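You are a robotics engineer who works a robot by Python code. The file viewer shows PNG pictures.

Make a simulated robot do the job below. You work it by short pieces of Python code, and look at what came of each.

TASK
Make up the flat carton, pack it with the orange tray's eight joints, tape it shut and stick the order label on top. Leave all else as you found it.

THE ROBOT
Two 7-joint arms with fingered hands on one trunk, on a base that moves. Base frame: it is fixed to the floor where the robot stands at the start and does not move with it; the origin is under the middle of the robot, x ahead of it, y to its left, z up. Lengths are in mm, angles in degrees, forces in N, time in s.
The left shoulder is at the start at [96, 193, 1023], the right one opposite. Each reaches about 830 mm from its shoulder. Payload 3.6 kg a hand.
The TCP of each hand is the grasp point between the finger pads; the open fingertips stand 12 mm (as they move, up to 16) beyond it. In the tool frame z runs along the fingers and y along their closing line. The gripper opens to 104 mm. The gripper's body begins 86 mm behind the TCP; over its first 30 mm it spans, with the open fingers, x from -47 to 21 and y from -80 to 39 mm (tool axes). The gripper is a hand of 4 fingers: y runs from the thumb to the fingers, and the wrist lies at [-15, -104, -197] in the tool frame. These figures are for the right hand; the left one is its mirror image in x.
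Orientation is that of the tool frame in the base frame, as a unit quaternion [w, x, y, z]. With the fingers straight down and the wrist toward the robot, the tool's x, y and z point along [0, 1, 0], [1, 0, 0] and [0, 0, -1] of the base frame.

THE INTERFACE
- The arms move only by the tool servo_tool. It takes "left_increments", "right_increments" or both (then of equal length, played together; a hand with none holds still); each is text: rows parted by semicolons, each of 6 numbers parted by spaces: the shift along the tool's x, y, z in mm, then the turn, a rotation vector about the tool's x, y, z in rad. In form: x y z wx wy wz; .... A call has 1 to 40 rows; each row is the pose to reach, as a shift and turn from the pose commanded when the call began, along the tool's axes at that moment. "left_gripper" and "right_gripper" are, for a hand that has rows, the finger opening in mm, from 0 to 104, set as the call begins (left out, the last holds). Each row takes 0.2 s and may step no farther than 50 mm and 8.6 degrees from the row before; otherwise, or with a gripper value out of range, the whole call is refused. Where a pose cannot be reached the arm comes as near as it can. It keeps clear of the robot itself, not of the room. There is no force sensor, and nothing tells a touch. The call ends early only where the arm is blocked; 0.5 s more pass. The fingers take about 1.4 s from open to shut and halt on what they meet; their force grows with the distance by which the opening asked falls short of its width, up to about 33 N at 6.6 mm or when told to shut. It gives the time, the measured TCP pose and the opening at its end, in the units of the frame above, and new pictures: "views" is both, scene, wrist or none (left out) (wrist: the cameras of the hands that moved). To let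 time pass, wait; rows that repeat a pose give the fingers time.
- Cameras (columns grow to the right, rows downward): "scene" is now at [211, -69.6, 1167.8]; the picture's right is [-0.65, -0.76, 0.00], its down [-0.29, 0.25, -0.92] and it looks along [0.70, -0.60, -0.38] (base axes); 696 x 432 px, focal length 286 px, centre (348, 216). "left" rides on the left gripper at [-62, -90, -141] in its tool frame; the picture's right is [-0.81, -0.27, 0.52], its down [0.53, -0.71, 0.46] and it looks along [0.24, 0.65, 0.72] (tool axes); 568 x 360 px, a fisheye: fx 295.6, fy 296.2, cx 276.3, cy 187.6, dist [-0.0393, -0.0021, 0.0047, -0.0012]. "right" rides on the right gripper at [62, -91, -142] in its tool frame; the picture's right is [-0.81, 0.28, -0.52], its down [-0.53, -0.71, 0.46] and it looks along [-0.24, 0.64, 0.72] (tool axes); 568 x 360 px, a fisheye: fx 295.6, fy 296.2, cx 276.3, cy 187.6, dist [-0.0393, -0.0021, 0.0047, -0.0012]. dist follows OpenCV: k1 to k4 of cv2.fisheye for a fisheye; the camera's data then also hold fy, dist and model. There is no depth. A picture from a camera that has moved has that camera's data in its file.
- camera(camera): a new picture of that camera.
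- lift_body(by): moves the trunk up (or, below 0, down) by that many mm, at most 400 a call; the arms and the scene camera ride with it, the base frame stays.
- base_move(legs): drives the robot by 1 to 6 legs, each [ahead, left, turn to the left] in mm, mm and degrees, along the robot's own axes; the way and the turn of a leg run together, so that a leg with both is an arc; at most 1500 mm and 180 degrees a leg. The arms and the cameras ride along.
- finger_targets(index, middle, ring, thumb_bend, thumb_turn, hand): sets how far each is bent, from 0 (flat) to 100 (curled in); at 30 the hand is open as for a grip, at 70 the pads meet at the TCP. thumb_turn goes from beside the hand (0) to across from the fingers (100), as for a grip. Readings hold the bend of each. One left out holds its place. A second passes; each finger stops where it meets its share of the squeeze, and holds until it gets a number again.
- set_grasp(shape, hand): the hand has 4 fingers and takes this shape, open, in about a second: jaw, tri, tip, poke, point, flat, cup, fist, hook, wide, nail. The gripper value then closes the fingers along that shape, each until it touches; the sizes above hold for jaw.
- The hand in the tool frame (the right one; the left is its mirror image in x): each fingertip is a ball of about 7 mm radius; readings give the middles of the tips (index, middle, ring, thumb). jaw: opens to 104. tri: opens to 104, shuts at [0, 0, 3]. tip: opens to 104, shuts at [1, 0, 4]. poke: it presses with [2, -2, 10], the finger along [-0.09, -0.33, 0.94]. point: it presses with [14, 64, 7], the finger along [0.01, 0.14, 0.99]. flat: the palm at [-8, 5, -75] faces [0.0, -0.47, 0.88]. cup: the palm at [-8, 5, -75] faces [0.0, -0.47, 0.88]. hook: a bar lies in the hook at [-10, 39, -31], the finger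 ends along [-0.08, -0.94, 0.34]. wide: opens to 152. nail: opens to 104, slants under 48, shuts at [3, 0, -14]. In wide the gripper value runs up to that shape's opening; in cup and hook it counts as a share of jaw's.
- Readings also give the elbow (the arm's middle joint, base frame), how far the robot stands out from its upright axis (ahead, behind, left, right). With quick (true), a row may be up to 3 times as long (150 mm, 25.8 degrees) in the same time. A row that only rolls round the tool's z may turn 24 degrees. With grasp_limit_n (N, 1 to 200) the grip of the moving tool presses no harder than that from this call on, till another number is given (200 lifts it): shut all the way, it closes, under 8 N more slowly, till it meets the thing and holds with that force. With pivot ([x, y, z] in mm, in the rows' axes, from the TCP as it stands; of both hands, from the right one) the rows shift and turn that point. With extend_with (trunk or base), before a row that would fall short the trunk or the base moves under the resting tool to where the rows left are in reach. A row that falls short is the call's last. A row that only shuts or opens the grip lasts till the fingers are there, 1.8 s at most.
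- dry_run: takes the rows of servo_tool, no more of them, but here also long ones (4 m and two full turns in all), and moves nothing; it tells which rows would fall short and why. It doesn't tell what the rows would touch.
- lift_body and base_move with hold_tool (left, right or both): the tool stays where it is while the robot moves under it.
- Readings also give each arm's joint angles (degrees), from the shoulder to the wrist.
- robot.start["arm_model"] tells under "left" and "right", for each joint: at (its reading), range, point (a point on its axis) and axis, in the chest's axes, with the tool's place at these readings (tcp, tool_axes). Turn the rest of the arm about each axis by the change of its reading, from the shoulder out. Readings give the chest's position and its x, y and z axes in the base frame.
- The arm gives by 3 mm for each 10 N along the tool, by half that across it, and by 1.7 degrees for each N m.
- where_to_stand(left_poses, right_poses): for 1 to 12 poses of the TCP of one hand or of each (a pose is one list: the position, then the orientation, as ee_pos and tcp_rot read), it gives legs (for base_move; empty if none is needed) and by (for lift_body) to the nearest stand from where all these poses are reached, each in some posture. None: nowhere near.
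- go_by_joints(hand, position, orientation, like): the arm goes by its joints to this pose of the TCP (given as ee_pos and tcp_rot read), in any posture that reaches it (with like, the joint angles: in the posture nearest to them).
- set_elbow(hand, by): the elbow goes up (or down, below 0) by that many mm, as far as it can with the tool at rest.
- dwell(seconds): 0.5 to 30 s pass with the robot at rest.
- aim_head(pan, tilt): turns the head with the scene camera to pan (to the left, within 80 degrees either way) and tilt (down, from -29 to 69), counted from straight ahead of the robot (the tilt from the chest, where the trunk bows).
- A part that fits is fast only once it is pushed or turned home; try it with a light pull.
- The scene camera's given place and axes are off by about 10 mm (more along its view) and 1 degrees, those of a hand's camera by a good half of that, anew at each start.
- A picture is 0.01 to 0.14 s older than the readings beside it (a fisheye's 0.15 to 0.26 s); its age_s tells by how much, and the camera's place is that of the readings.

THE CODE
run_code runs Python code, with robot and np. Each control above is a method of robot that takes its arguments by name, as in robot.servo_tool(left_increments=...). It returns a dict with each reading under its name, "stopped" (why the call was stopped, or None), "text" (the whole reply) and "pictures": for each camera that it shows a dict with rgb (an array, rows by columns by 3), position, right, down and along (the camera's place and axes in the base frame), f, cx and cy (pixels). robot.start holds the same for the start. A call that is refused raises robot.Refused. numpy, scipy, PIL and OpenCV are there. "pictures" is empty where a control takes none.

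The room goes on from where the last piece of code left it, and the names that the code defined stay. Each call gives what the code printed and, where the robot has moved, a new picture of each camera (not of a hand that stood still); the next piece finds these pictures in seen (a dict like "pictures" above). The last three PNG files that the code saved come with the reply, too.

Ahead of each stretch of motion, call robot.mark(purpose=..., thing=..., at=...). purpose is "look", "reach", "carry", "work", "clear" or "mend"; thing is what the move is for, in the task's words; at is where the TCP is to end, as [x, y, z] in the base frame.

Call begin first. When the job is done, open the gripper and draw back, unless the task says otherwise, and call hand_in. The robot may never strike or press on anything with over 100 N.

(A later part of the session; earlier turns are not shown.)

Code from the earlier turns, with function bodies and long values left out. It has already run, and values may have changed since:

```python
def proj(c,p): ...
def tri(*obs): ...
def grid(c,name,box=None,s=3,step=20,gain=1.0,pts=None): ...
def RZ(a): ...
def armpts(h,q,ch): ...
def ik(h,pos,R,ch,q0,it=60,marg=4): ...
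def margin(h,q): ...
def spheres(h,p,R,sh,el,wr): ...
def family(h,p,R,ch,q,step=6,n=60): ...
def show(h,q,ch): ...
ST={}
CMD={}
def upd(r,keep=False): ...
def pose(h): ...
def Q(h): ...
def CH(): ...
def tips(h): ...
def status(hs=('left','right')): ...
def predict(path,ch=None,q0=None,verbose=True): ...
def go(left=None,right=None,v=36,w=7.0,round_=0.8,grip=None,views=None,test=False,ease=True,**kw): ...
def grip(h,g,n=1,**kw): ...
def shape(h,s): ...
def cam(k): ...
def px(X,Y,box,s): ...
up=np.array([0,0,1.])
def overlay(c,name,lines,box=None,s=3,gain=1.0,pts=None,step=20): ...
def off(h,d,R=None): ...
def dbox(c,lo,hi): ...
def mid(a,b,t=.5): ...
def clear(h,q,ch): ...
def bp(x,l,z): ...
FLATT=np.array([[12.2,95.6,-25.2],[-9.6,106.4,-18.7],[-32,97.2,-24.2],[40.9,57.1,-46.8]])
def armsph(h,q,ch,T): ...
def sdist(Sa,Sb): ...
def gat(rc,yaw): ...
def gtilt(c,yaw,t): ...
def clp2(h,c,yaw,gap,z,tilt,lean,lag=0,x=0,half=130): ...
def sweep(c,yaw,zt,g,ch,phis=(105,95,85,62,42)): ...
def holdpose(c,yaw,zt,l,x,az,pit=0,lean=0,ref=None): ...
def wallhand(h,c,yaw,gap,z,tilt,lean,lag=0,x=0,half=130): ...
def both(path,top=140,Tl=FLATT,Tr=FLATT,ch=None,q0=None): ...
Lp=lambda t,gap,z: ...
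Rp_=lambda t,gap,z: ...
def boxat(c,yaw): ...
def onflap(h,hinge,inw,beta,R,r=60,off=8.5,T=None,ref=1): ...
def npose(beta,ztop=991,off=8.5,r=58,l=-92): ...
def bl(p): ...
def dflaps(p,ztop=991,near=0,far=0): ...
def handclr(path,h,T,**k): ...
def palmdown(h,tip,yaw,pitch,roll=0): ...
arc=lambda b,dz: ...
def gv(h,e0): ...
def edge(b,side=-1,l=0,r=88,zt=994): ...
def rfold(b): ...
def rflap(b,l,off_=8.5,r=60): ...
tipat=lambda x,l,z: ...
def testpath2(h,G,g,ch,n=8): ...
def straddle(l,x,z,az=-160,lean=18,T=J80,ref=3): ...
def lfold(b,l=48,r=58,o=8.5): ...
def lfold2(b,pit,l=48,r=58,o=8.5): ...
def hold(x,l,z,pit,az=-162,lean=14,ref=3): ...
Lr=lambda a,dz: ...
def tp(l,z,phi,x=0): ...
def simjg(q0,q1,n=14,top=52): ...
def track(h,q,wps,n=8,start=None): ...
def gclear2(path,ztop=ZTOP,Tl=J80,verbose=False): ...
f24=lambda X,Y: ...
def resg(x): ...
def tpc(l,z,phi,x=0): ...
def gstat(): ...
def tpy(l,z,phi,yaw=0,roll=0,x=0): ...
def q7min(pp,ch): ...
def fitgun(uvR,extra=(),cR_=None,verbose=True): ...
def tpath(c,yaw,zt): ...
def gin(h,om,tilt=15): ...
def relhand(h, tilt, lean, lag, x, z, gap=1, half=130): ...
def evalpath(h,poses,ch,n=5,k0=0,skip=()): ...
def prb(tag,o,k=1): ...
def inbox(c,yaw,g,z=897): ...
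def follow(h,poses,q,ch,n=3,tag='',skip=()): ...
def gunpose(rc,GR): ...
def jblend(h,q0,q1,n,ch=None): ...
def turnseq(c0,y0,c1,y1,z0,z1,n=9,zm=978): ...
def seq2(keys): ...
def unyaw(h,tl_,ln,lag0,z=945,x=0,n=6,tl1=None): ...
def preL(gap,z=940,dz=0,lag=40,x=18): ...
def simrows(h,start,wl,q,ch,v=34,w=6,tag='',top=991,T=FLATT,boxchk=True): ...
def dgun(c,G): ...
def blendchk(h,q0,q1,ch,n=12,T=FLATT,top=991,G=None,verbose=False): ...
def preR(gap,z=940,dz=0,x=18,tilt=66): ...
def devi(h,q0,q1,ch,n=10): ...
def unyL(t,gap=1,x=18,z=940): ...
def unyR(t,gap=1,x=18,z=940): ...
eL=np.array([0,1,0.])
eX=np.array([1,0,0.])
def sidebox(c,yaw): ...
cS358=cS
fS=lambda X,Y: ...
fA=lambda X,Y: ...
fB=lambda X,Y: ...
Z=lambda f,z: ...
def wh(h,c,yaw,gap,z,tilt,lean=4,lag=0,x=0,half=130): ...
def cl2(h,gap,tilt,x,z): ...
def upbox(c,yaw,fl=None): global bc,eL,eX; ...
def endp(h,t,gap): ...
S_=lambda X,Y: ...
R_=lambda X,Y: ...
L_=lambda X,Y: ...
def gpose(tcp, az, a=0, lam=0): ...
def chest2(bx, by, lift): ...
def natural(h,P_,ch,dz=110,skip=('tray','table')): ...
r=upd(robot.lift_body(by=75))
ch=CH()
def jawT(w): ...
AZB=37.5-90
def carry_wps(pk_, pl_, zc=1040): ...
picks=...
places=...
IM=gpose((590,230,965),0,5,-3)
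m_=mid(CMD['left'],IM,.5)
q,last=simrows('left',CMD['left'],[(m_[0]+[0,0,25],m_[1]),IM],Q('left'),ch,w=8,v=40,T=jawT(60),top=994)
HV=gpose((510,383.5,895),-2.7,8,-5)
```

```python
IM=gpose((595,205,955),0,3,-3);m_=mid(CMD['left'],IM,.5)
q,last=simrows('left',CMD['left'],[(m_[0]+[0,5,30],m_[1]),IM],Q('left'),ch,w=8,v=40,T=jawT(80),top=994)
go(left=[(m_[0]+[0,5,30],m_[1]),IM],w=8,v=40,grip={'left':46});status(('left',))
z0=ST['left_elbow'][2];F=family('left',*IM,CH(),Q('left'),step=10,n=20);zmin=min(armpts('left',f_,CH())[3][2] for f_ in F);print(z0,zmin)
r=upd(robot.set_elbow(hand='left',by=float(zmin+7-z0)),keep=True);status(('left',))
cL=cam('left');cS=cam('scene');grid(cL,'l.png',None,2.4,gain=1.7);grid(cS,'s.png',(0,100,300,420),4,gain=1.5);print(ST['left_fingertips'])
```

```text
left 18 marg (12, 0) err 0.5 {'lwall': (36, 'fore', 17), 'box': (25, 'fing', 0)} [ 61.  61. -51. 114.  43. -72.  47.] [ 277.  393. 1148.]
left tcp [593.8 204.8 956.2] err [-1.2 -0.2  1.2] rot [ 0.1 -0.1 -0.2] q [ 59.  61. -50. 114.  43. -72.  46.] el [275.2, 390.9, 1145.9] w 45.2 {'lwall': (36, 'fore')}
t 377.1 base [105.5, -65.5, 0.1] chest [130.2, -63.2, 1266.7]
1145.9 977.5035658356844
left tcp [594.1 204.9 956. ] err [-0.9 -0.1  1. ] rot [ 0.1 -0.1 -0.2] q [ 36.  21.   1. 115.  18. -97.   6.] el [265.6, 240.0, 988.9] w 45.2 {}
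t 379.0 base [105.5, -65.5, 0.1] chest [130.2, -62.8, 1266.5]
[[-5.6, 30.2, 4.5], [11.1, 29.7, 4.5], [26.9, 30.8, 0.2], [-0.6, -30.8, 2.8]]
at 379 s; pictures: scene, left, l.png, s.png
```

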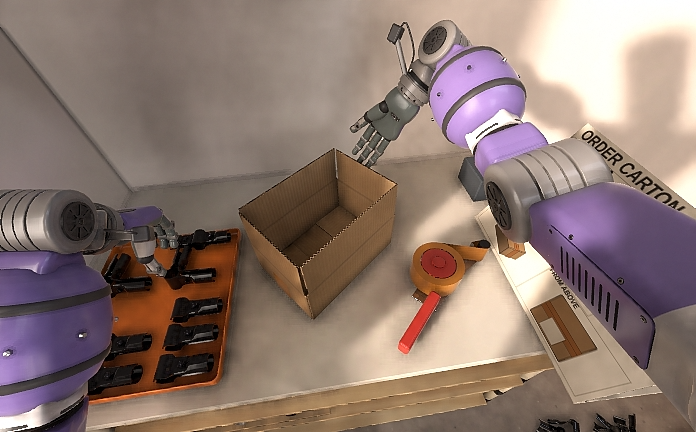

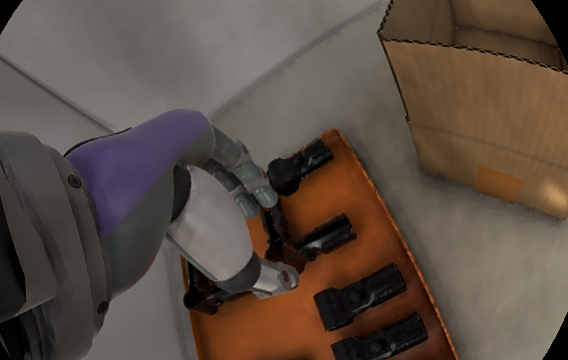

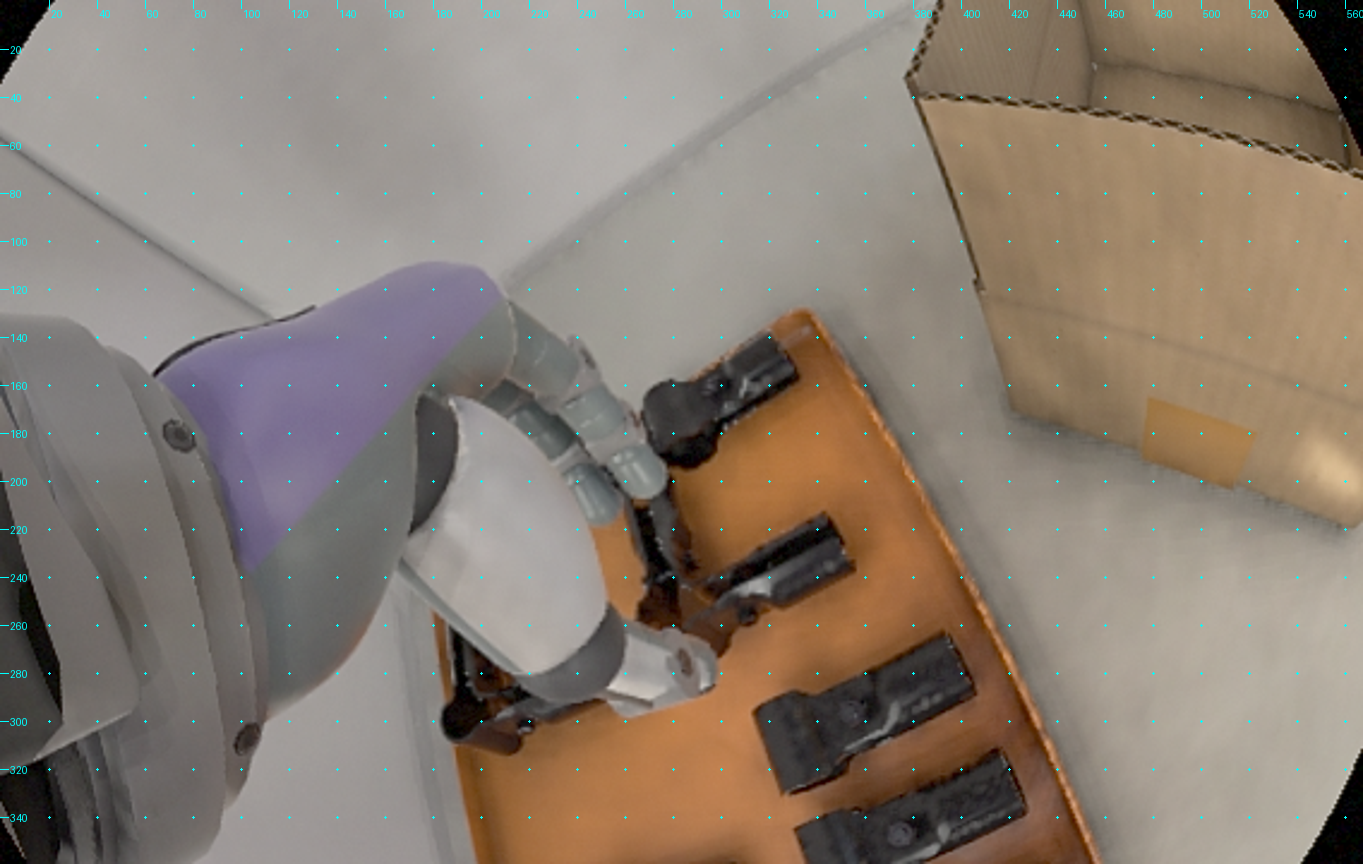

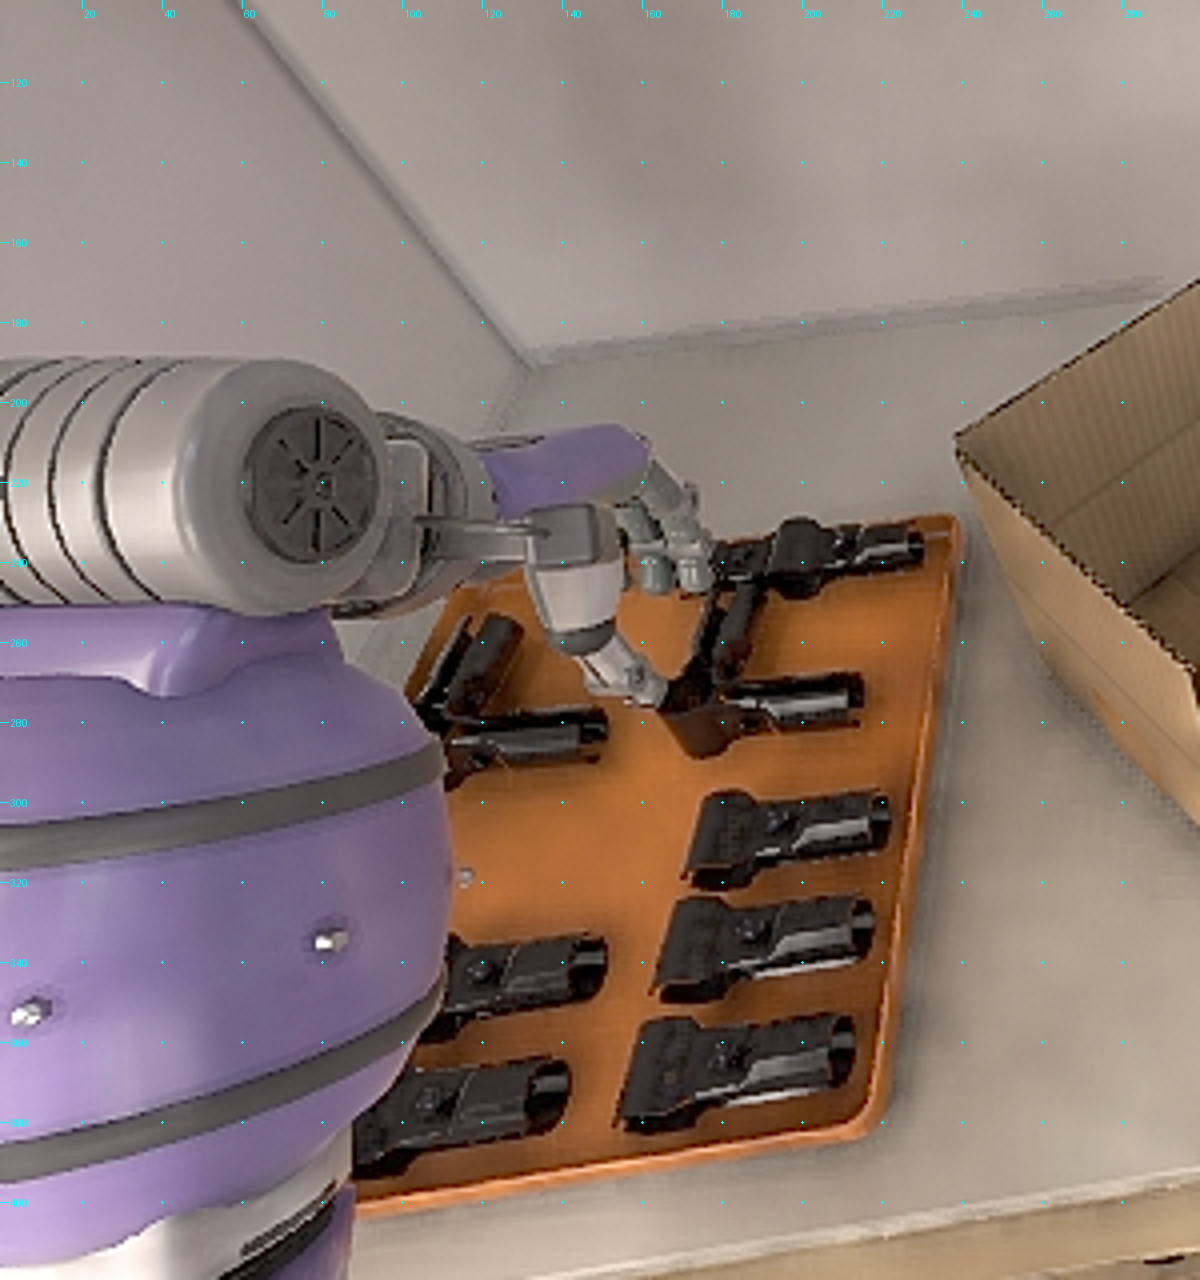

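```python
p_,R_h=pose('left');tl=lambda p:np.round(R_h.T@(p-p_))
a_=lambda X,Y:(cL,*px(X,Y,(0,0),2.4));b_=lambda X,Y:(cS,*px(X,Y,(0,100),4))
for nm,o in dict(ip=[a_(685,661),b_(637,677)],dark=[a_(588,662),b_(577,638)],idx=[a_(645,475),b_(693,575)],mid=[a_(598,505),b_(655,575)],pip=[a_(580,355),b_(692,495)],mcp=[a_(490,290),b_(635,440)]).items():
    p,e=tri(*o);print(nm,tl(p),e)
grid(cL,'l.png',(190,120,330,320),7,gain=1.5,pts=list(tips('left')),step=10);grid(cS,'s.png',(110,195,200,290),11,gain=1.5,pts=list(tips('left')),step=10)
```

```text
ip [ -2. -34.  -8.] [0.9, 0.9]
dark [  1. -43. -46.] [1.2, 1.2]
idx [-7. 25. -2.] [0.2, 0.2]
mid [ 9. 24. -5.] [0.8, 0.8]
pip [-14.  45. -35.] [1.0, 1.0]
mcp [-12.  35. -76.] [2.1, 2.1]
at 379 s; pictures: l.png, s.png
```

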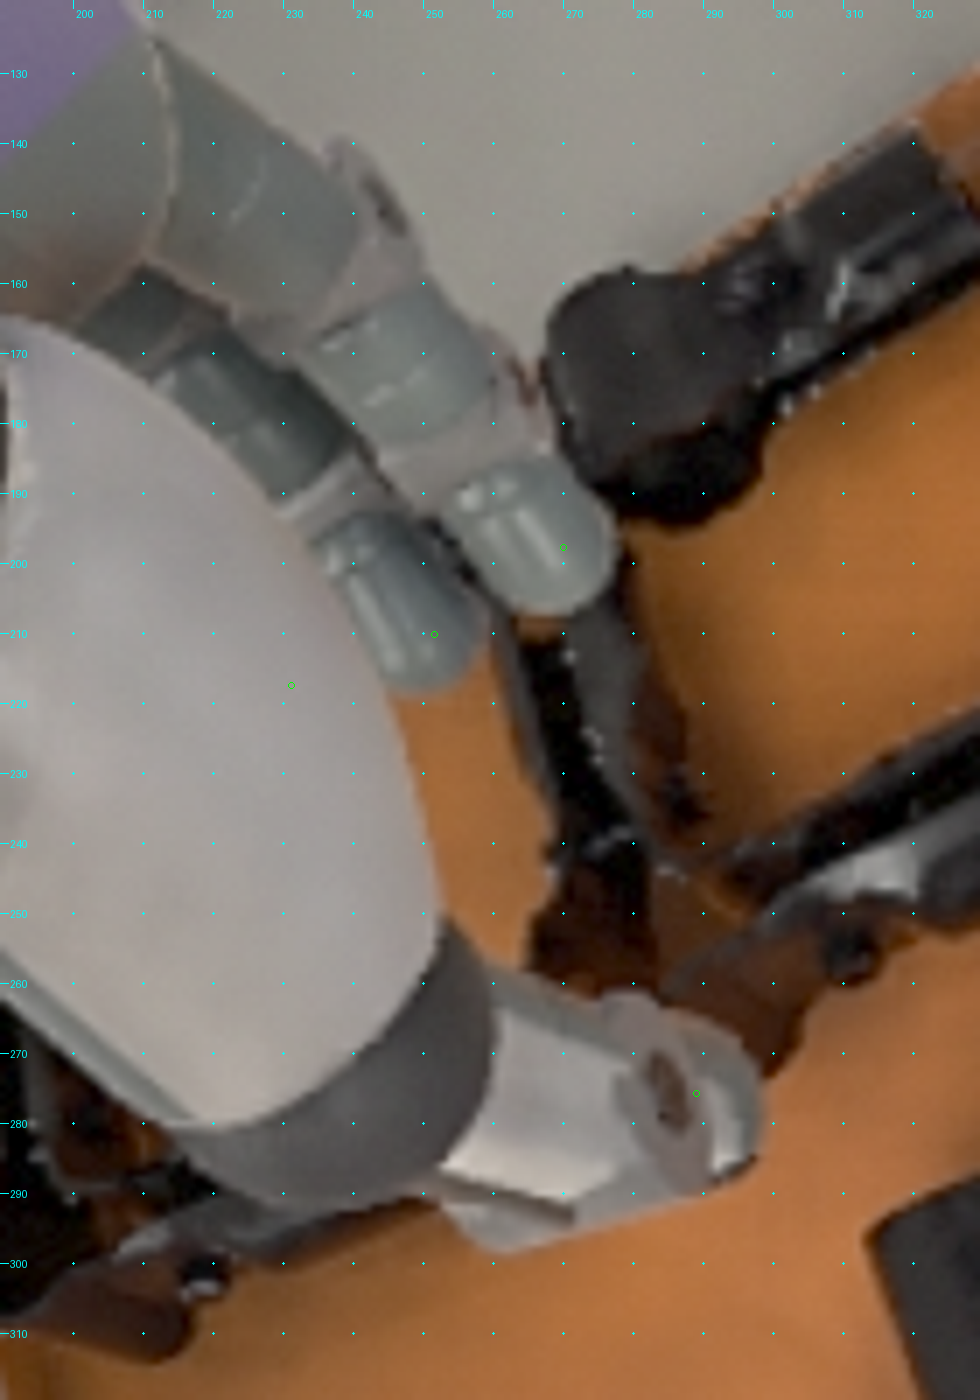

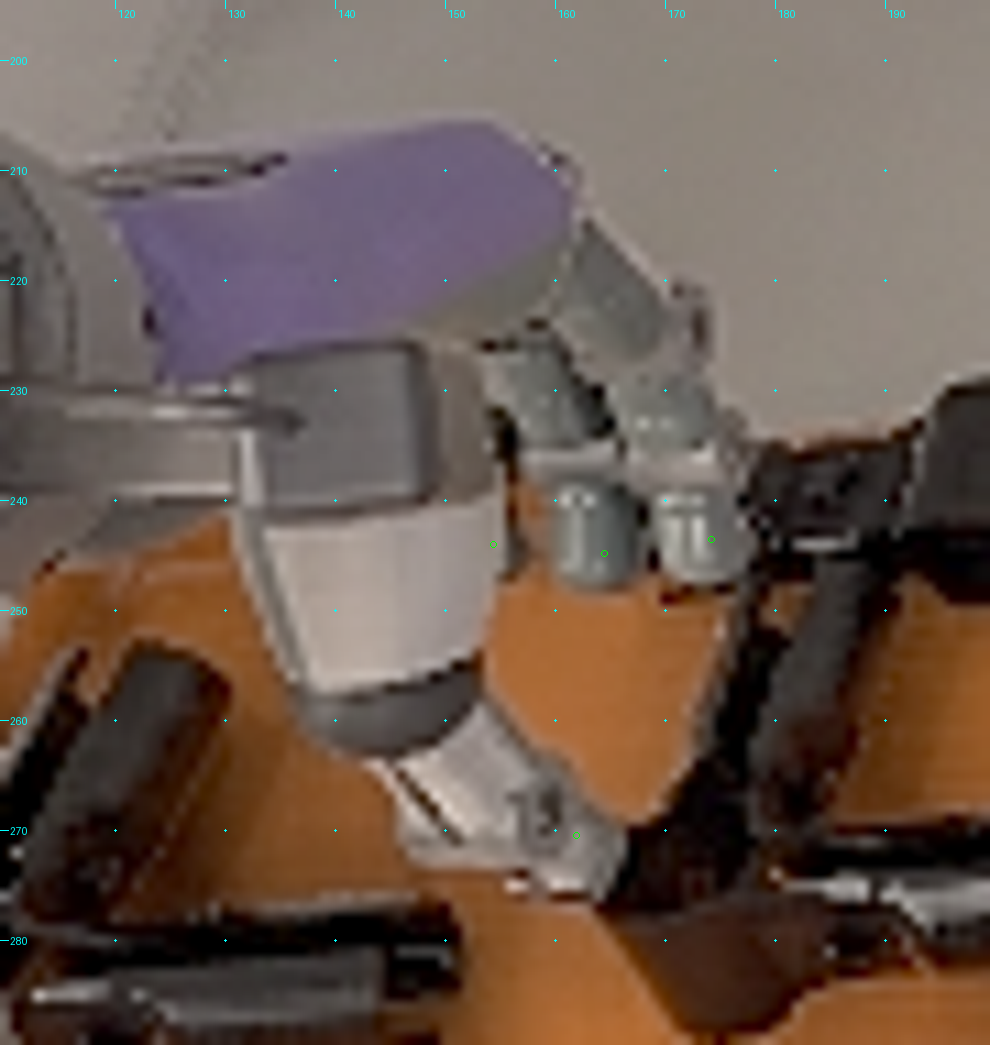

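```python
ch=CH()
PK=gpose((512.5,395,823),-2.7,10,-6)
HV=(PK[0]+up*62,PK[1])
q,last=simrows('left',CMD['left'],[(PK[0]+[15,-40,100],PK[1]),HV],Q('left'),ch,boxchk=False)
robot.mark(purpose='reach',thing='straight joint',at=[float(v) for v in PK[0]])
go(left=[(PK[0]+[15,-40,100],PK[1]),HV],v=40,grip={'left':43});status(('left',))
def slines(c,yaw,kind='S',z=819.5):
    # outline in plan of a joint; axis along local y
    Rz=RZ(yaw);P=lambda x,y,dz=0:np.array([c[0],c[1],z+dz])+Rz@np.array([x,y,0.])
    if kind=='S': o=[(-16.5,-82),(16.5,-82),(16.5,-16),(21.5,-16),(21.5,16),(16.5,16),(16.5,82),(-16.5,82),(-16.5,16),(-21.5,16),(-21.5,-16),(-16.5,-16)];b=[(0,-30),(0,30)]
    elif kind=='T': o=[(-16.5,-80),(16.5,-80),(16.5,-16),(21.5,-16),(21.5,10),(-21.5,10),(-21.5,-16),(-16.5,-16)];b=[(0,-28)]
    else: o=[(-16.5,-82),(16.5,-82),(16.5,-16.5),(82,-16.5),(82,16.5),(-16.5,16.5)];b=[]
    L=[(P(*o[i]),P(*o[(i+1)%len(o)])) for i in range(len(o))]
    for x,y in b: L+=[(P(x-3,y,11),P(x+3,y,11)),(P(x,y-3,11),P(x,y+3,11))]
    return L
JO=dict(S2=((508.7,353.5),-2.7,'S'),S1=((453,356),-2.7,'S'),T1=((450,233),-2.7,'T'),T2=((504,230.5),-2.7,'T'),T3=((558.7,227.4),-2.7,'T'),S3=((735,222),-2.7,'S'),Lb=((628,252),-2.7,'L'),La=((632,388),-2.7,'L'))
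alll=lambda:sum([slines(*v) for v in JO.values()],[])
cL=cam('left');overlay(cL,'l.png',alll(),(160,100,480,360),4,gain=1.8,pts=list(tips('left')))
overlay(cS358,'s.png',alll(),(0,205,240,432),5.5,gain=2.0,step=10)
```

```text
left 9 marg (18, 0) err 0.1 {'lwall': (33, 'fore', 8), 'sill': (43, 'fore', 8)} [ 19.  34.  23. 101.  35. -85. -17.] [ 180.  313. 1008.]
left tcp [513.  394.3 887.1] err [ 0.5 -0.7  2.1] rot [-0.2 -0.1 -0.3] q [ 19.  34.  23. 101.  36. -86. -18.] el [181.2, 313.6, 1012.5] w 42.7 {'lwall': (30, 'fore'), 'sill': (42, 'fore')}
t 381.0 base [105.5, -65.5, 0.1] chest [130.2, -63.1, 1266.3]
at 381 s; pictures: scene, left, l.png, s.png
```

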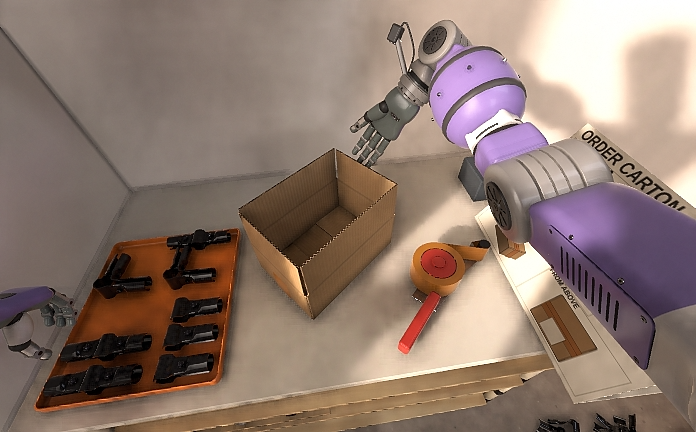

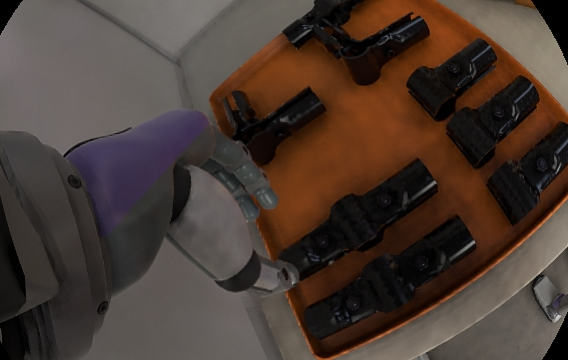

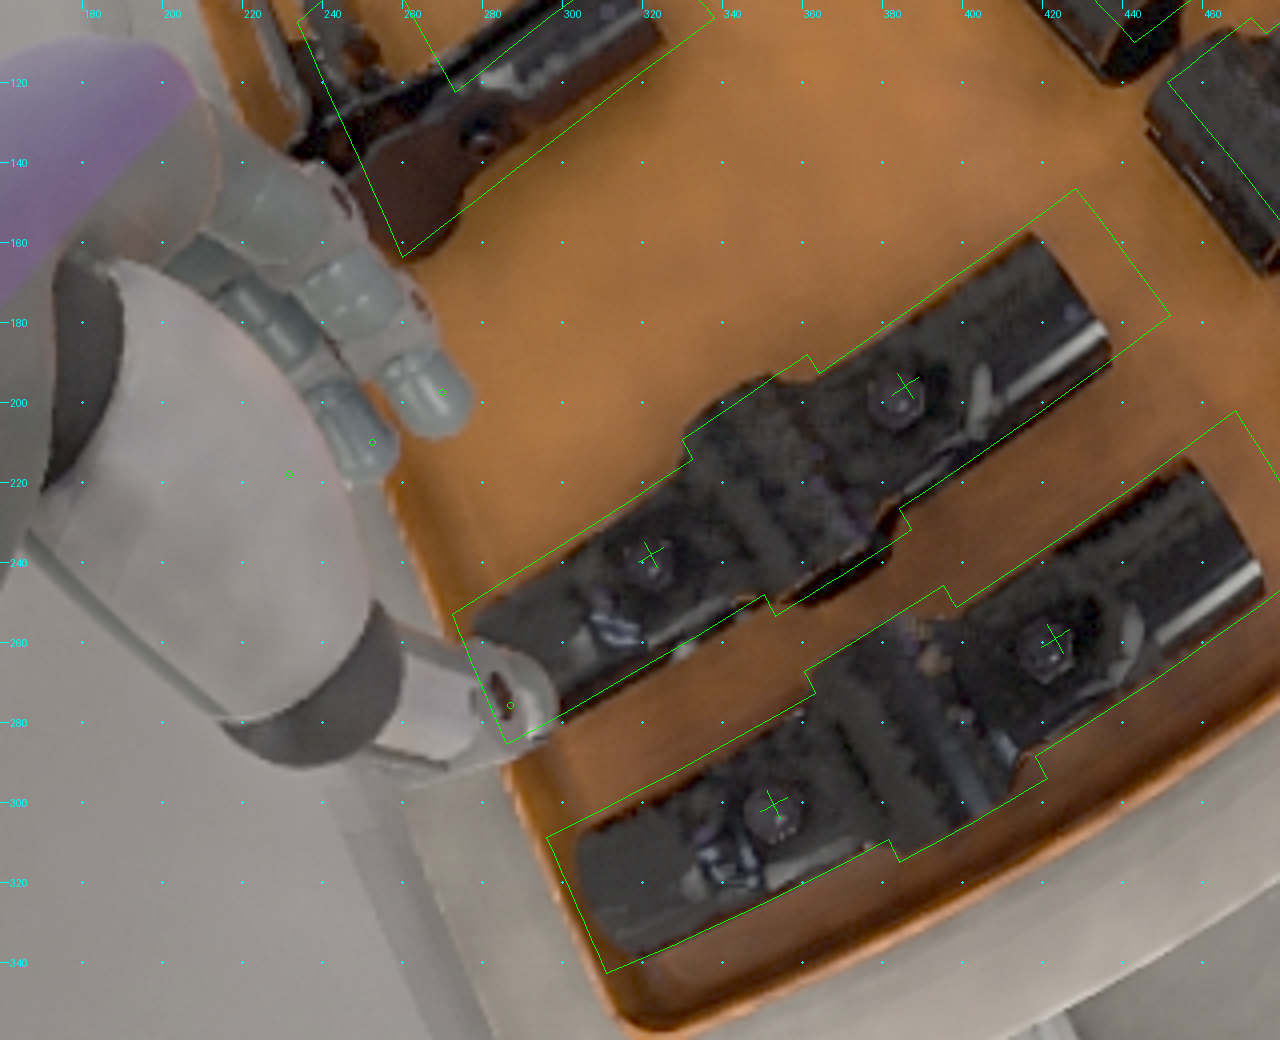

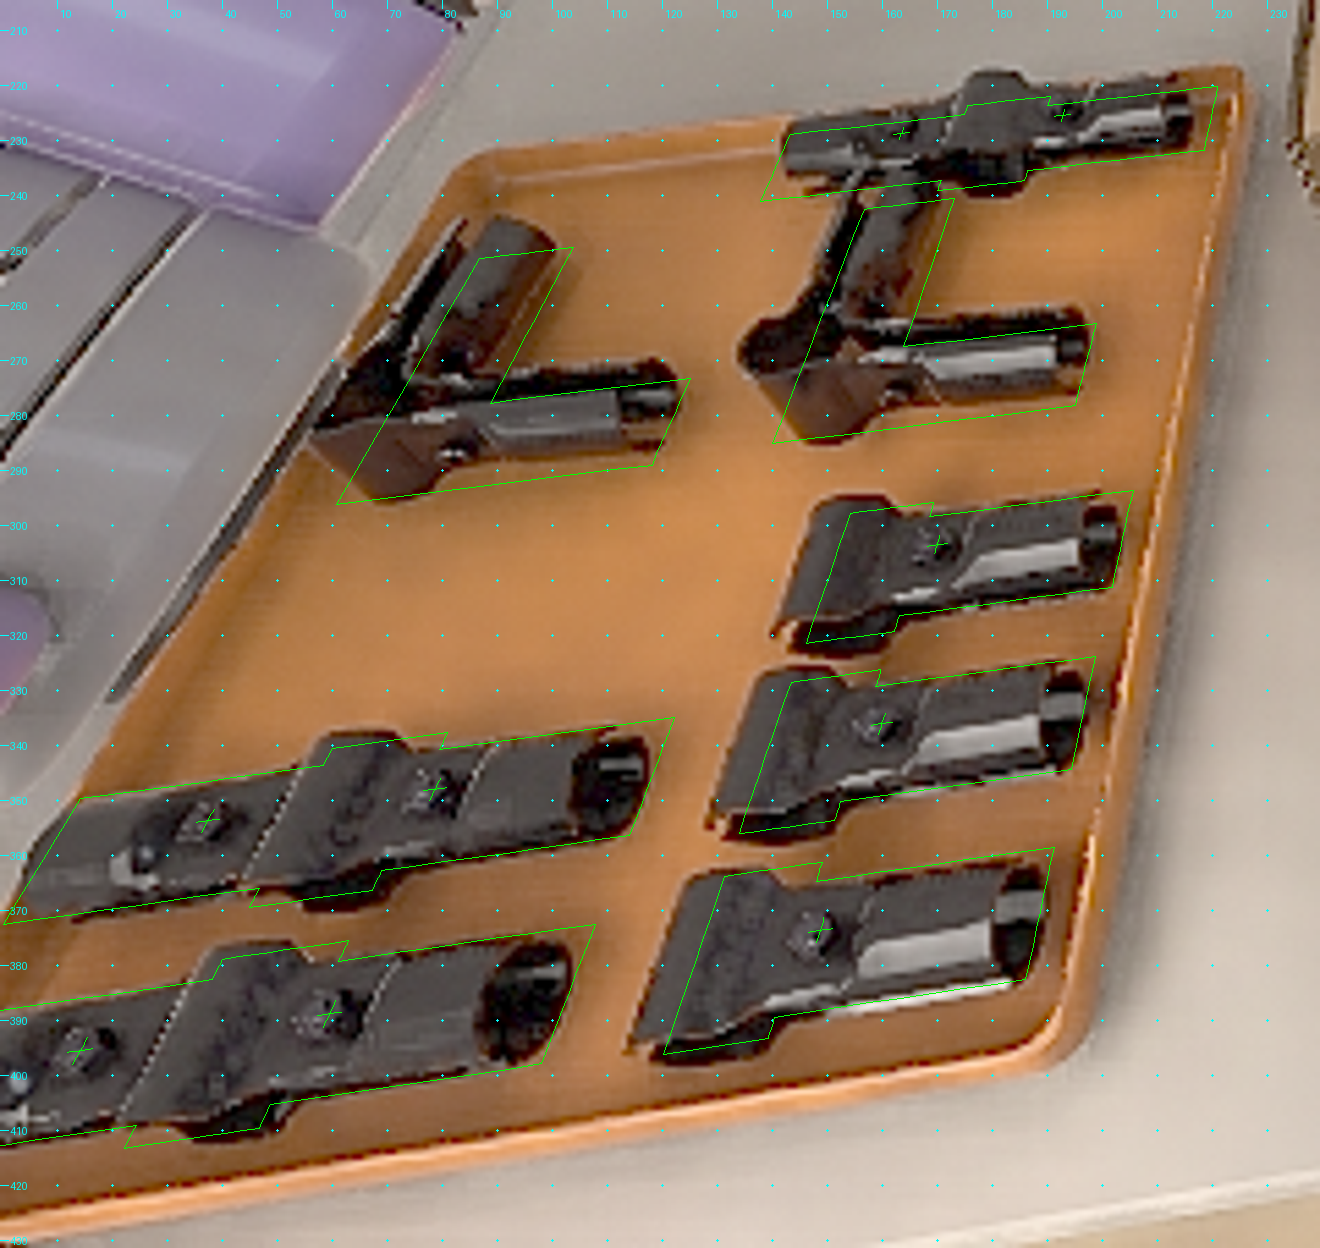

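```python
PK=gpose((511,391.5,821.5),-2.7,10,-6)
go(left=[PK],v=20);status(('left',));print(np.round(tips('left')))
grip('left',0,grasp_limit_n=25);status(('left',));print(np.round(tips('left')),ST['left_bend'],ST['left_fingertips'])
cL=cam('left');overlay(cL,'l.png',alll(),(160,60,520,340),3.6,gain=1.8,pts=list(tips('left')))
```

```text
left tcp [512.3 391.5 823.2] err [1.3 0.  1.7] rot [-0.2 -0.1 -0.3] q [ 17.  30.  21.  94.  32. -76. -21.] el [174.2, 290.2, 994.5] w 42.7 {'lwall': (35, 'fore'), 'sill': (45, 'fore'), 'tray': (29, 'palm')}
t 382.5 base [105.5, -65.5, 0.1] chest [130.3, -63.1, 1266.4]
[[539. 385. 814.]
 [539. 401. 816.]
 [542. 417. 821.]
 [482. 394. 825.]]
left tcp [512.4 391.3 823.1] err [ 1.4 -0.2  1.6] rot [-0.2 -0.2 -0.3] q [ 17.  30.  21.  94.  33. -76. -21.] el [174.2, 290.2, 994.5] w 24.5 {'lwall': (35, 'fore'), 'sill': (46, 'fore'), 'tray': (29, 'palm')}
t 384.0 base [105.5, -65.5, 0.1] chest [130.2, -63.2, 1266.4]
[[531. 386. 816.]
 [531. 401. 818.]
 [530. 418. 824.]
 [491. 391. 823.]] [61.0, 61.0, 63.0, 59.0, 100.0] [[-5.2, 19.5, 3.3], [10.5, 18.8, 3.3], [27.9, 15.9, -0.5], [-1.2, -20.6, 3.4]]
at 384 s; pictures: scene, left, l.png
```

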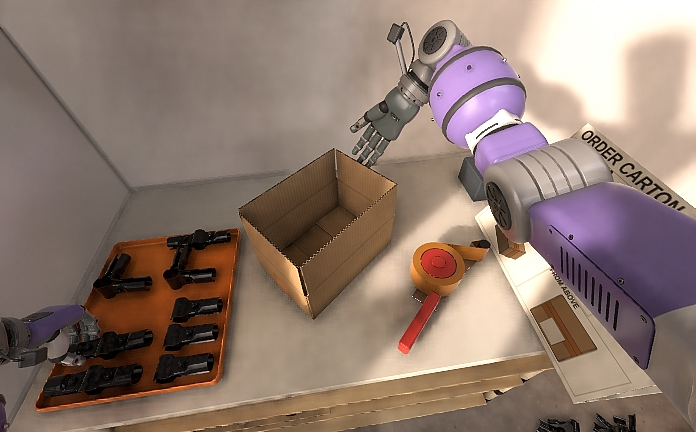

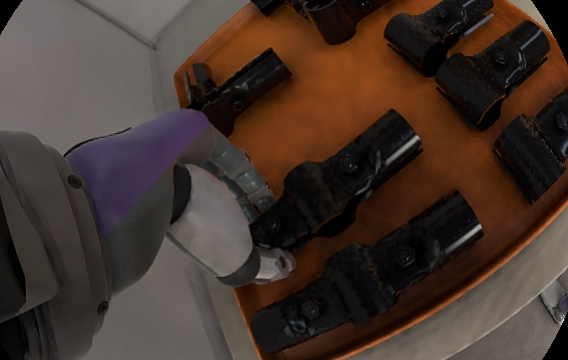

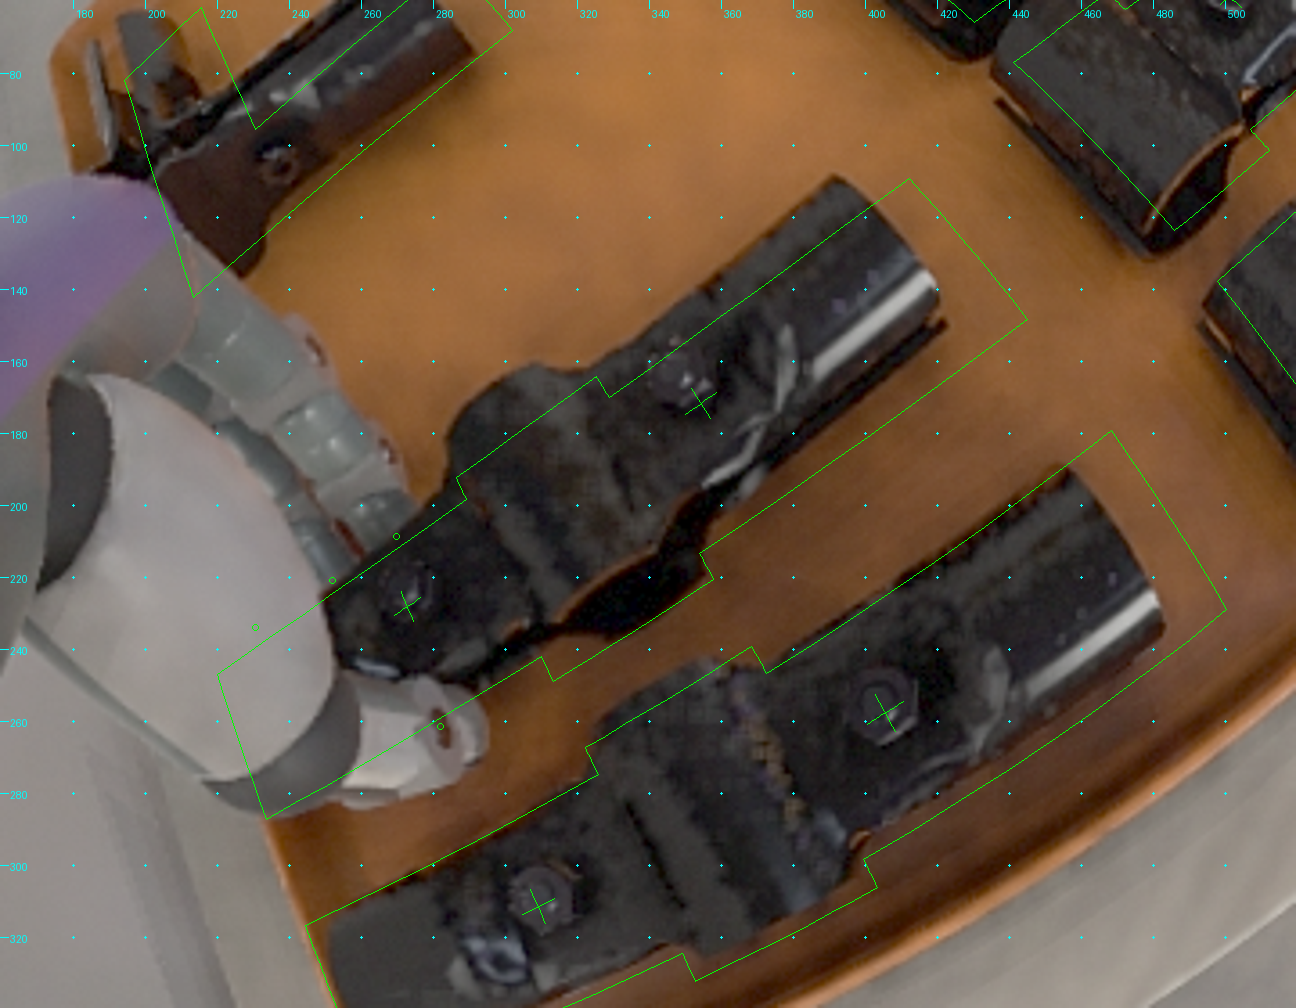

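```python
def hsph(p,R,w=30):
    y=w/2+7;o=(w-46)/2;S=[]
    for x in(-5.5,11,28):
        S+=[((x,y,3),7.5),((x,y+7,-14),8),((x*1.1,45+o*.5,-35),9),((x*1.15,42+o*.25,-55),10),((x*1.15,35,-75),13)]
    S+=[((0,-y,3),7.5),((0,-y-4,-8),8.5),((0,-39-o*.8,-22),10),((0,-43-o*.6,-46),12),((0,-41-o*.3,-72),16),((0,-38,-98),20)]
    S+=[((x,yy,zz),rr) for x in(-4,30) for yy,zz,rr in((15,-88,17),(-12,-103,18),(-38,-120,20))]
    S+=[((15,-62,-140),36),((15,-82,-165),40),((15,-104,-197),48),((-63,-94,-146),17),((-66,-104,-157),18),((-45,-100,-160),12)]
    return [(p+R@np.array(c,float),r,'h%d'%i) for i,(c,r) in enumerate(S)]
def dopen(p,top=994,floor=807):
    x,l,z=(p-bp(0,0,0))@eX,(p-bp(0,0,0))@eL,p[2];l=l+0.038*x;q=np.array([x,l,z])
    return min(dbox(q,[88.5,-132,801],[92.5,132,top]),dbox(q,[-92.5,-132,801],[-88.5,132,top]),dbox(q,[-92,128.5,801],[92,132.5,top]),dbox(q,[-92,-132.5,801],[92,-128.5,top]))
def jsph(kind,c,R):
    if kind=='S': pts=[((0,y,0),16.5) for y in(-62,-40,-20,0,20,40,62)]+[((x,0,0),15) for x in(-8,8)]+[((x,y,z),3) for y in(-74,74) for x,z in((13,0),(-13,0),(0,13),(0,-13))]
    elif kind=='T': pts=[((0,y,0),16.5) for y in(-62,-40,-20,0)]+[((x,0,0),15) for x in(-8,8)]+[((x,-74,z),3) for x,z in((13,0),(-13,0),(0,13),(0,-13))]
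    else: pts=[((0,y,0),16.5) for y in(-62,-40,-20,0)]+[((x,0,0),16.5) for x in(20,40,62)]+[((0,0,z),15) for z in(-7,7)]+[((x,-74,z),3) for x,z in((13,0),(-13,0),(0,13),(0,-13))]+[((74,y,z),3) for y,z in((13,0),(-13,0),(0,13),(0,-13))]
    return [(c+R@np.array(p,float),r,'j') for p,r in pts]
HELD={}
def sethold(kind,c,Rj):
    p,R=pose('left');HELD.update(kind=kind,c=R.T@(np.array(c,float)-p),R=R.T@Rj)
def heldpose(P_): return P_[0]+P_[1]@HELD['c'],P_[1]@HELD['R']
def pathclr(rows,w=30,held=True,q=None):
    W={};Sr=armsph('right',Q('right'),CH(),FLATT);q=Q('left') if q is None else q;mm=999
    for i,P_ in enumerate(rows):
        q,e=ik('left',*P_,CH(),q,it=20,marg=1);mm=min(mm,margin('left',q));S=hsph(*P_,w);A=spheres('left',*armpts('left',q,CH()))[:12]
        d=dict(hand=min((round(dopen(c)-r),n) for c,r,n in S),arm=min((round(dopen(c)-r),n) for c,r,n in A[:-1]),right=sdist(S+A,Sr)[:1])
        if held: d['joint']=min((round(dopen(c)-r),n) for c,r,n in jsph(HELD['kind'],*heldpose(P_)))
        for k in('lwall','sill'): d[k]=clear('left',q,CH())[k]
        for k,v in d.items():
            if v[0]<W.get(k,(999,))[0]: W[k]=(*v,i)
    print(len(rows),'rows marg',round(mm),W,np.round(q));return q
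def jl3(kind,c,R):
    return [(c+R@(a-[0,0,819.5]),c+R@(b-[0,0,819.5])) for a,b in slines2(kind)]
def slines2(kind):
    if kind=='S': o=[(-16,-76.5),(16,-76.5),(16,-16),(21.5,-16),(21.5,16),(16,16),(16,76.5),(-16,76.5),(-16,16),(-21.5,16),(-21.5,-16),(-16,-16)];b=[(0,-30),(0,30)]
    elif kind=='T': o=[(-16,-76.5),(16,-76.5),(16,-16),(21.5,-16),(21.5,14),(-21.5,14),(-21.5,-16),(-16,-16)];b=[(0,-30)]
    else: o=[(-16,-77),(16,-77),(16,-16),(77,-16),(77,16),(-16,16)];b=[]
    P=lambda x,y,dz=0:np.array([x,y,819.5+dz]);L=[(P(*o[i]),P(*o[(i+1)%len(o)])) for i in range(len(o))]
    for x,y in b: L+=[(P(x-3,y,11),P(x+3,y,11)),(P(x,y-3,11),P(x,y+3,11))]
    return L
sethold('S',(512,354,819.5),RZ(1.5))
robot.mark(purpose='carry',thing='straight joint',at=[float(v) for v in bp(37,-66,824)])
go(left=[off('left',[0,-3,25]),off('left',[8,-20,75])],v=[15,30]);status(('left',))
cL=cam('left');cS=cam('scene');overlay(cL,'l.png',jl3('S',*heldpose(pose('left'))),(160,60,520,340),3.6,gain=1.8);overlay(cS,'s.png',jl3('S',*heldpose(pose('left'))),(0,250,200,400),6,gain=1.8)
```

```text
left tcp [520.2 369.4 898.8] err [ 1.2 -2.1  2.3] rot [ 0.  -0.2 -0.3] q [ 21.  33.  21. 105.  34. -89. -14.] el [187.5, 307.7, 1003.8] w 23.1 {'lwall': (56, 'fore'), 'sill': (58, 'fore')}
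t 385.6 base [105.5, -65.5, 0.1] chest [130.4, -63.0, 1266.4]
at 386 s; pictures: scene, left, l.png, s.png
```

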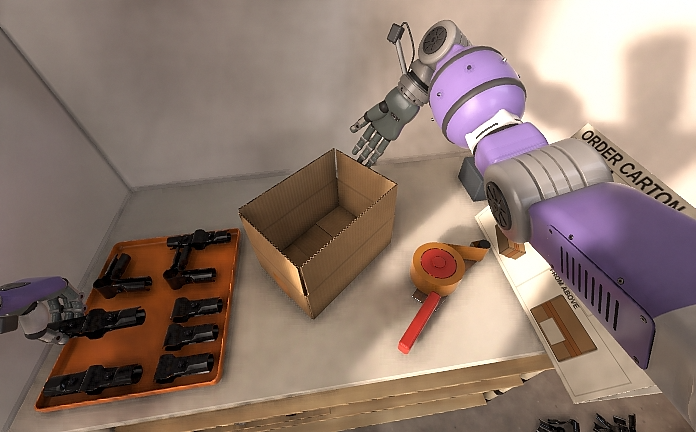

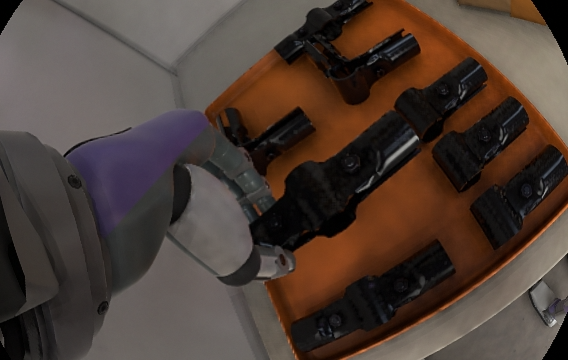

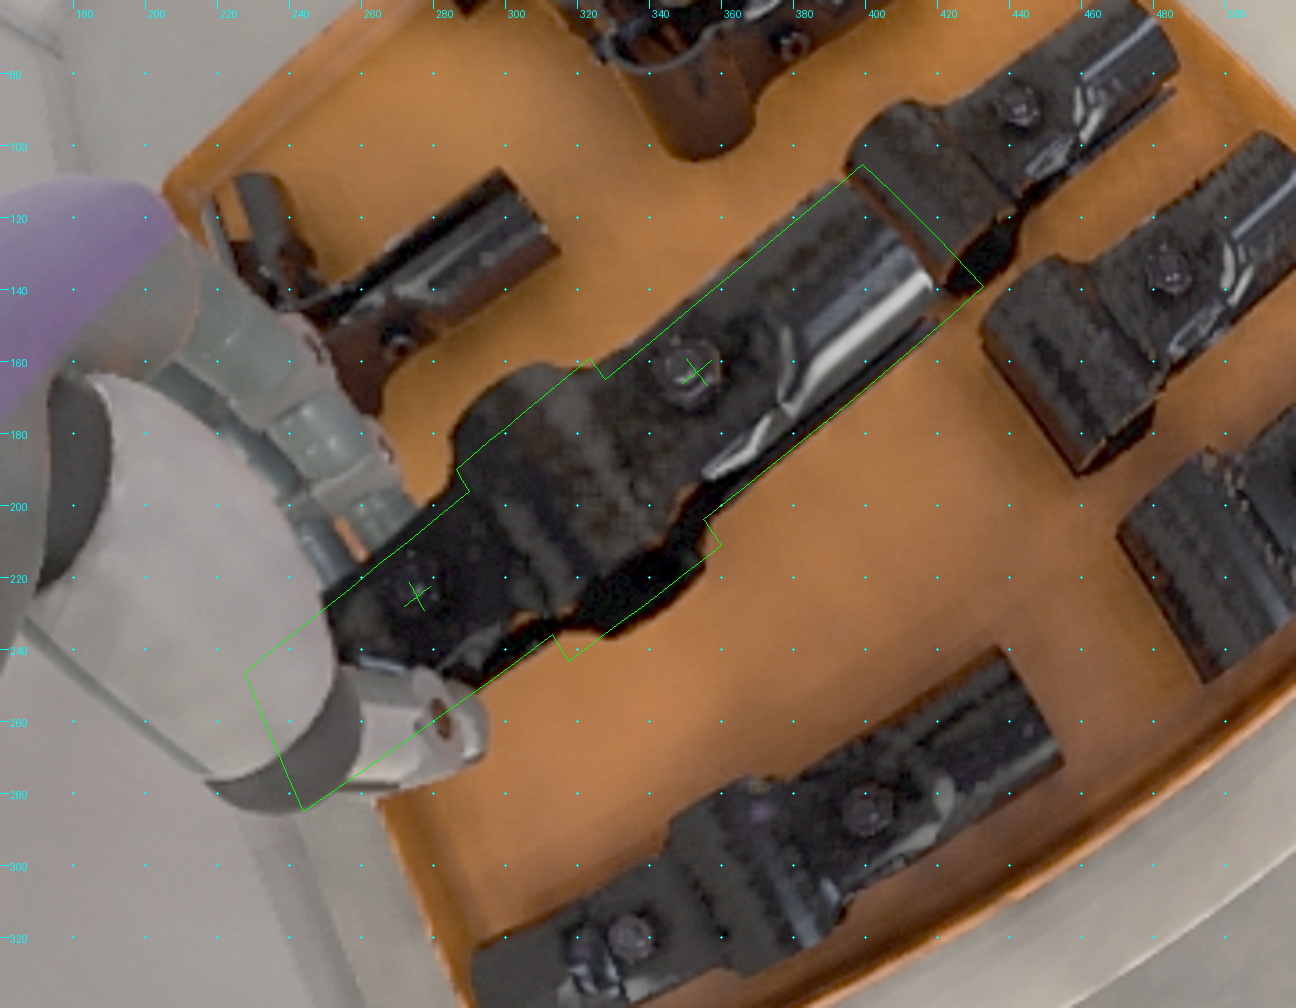

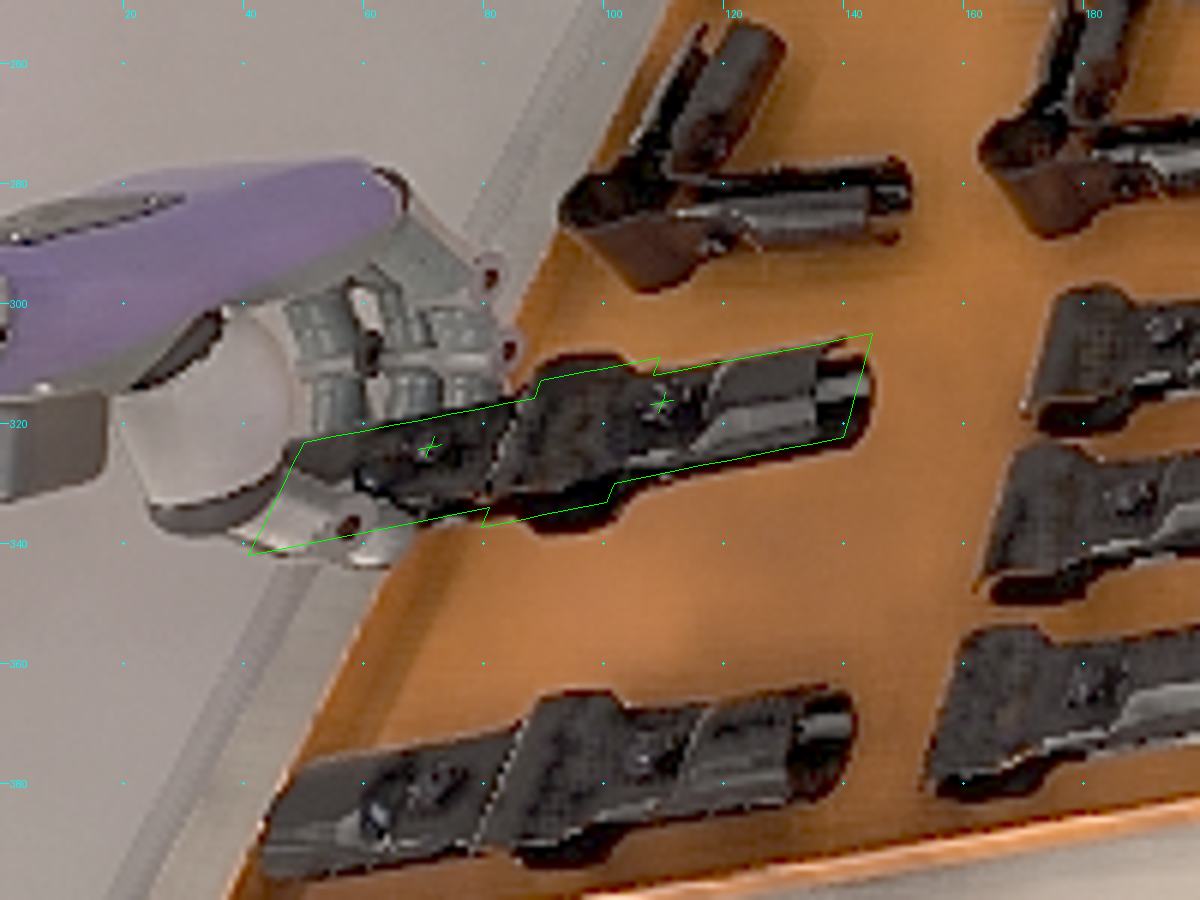

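```python
def placepose(x,l,zj,az,a,lam):
    p,R=gpose((0,0,0),az,a,lam);return bp(x,l,zj)-R@HELD['c'],R
def over(PL,az,lam,zc=1032,a_c=-4,l_in=None):
    x0,l0,_=bl(PL[0]);l1=max(l0,30) if l_in is None else l_in
    return [gpose(bp(x0,205,zc-8),az+18,a_c,lam),gpose(bp(x0,130,zc+4),az+6,a_c,lam),(bp(x0,l1,zc-22),mid(gpose((0,0,0),az,a_c,lam),PL,.6)[1]),(bp(x0,l0*.75+l1*.25,PL[0][2]+95),PL[1]),(PL[0]+up*22,PL[1])]
PL=placepose(0,-66,824.5,-57,4,-8);print(bl(PL[0]))
W_=over(PL,-57,-8)
pp=go(left=W_,v=40,w=7,test=True);pathclr(pp['left']+[PL],w=24);pathclr([PL],w=40,held=False,q=None if 0 else predict(pp,verbose=False)['left'])
```

```text
[ 37. -67. 829.]
pred left 19 rows err 0.4 marg 15 q [ 67.  -7. -32.  45.  31. -59. -35.] {}
dry: every row is in reach
left fingertips at the last pose, as now bent (base frame): [[727.0, -134.0, 847.0], [740.0, -124.0, 850.0], [751.0, -114.0, 856.0], [708.0, -98.0, 852.0]]
20 rows marg 15 {'hand': (9, 'h13', 18), 'arm': (1, 'fore', 19), 'right': (42, 16), 'joint': (10, 'j', 13), 'lwall': (63, 'fore', 0), 'sill': (61, 'fore', 0)} [ 68.  -8. -31.  39.  32. -55. -38.]
1 rows marg 15 {'hand': (7, 'h12', 0), 'arm': (1, 'fore', 0), 'right': (59, 0), 'lwall': (321, 'upper', 0), 'sill': (318, 'upper', 0)} [ 68.  -8. -31.  39.  32. -55. -38.]
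at 386 s; pictures: scene
```

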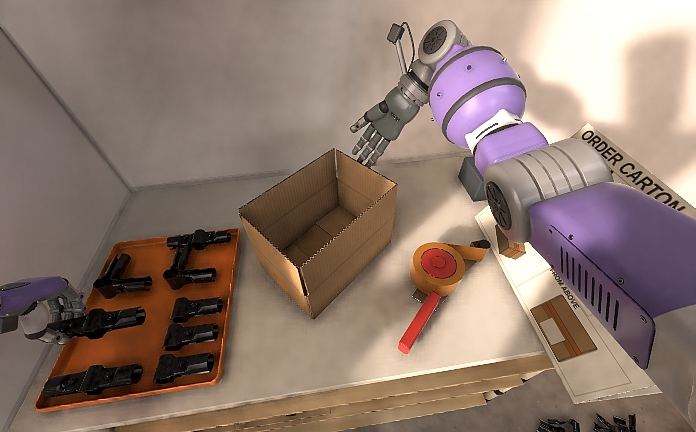

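```python
cS=cam('scene');A=armpts('right',Q('right'),CH());el,wr=A[3],A[4]
pts=[wr+(el-wr)*t for t in np.linspace(0,1,11)]
grid(cS,'s.png',(380,0,696,300),4,pts=pts,step=10)
for p in pts: print(np.round(proj(cS,p)),round((p-cS['position'])@cS['along']),round(np.linalg.norm(p-cS['position'])))
print(el,ST['right_elbow'],wr)
```

```text
[446.  50.] 464 559
[453.  60.] 449 537
[460.  70.] 433 515
[467.  82.] 418 493
[475.  94.] 403 473
[484. 106.] 387 454
[494. 120.] 372 435
[504. 136.] 357 418
[515. 152.] 341 402
[527. 170.] 326 388
[541. 190.] 310 375
[ 439.6 -313.5 1157.1] [436.9, -314.7, 1155.2] [ 725.2 -316.4 1204.1]
at 386 s; pictures: s.png
```

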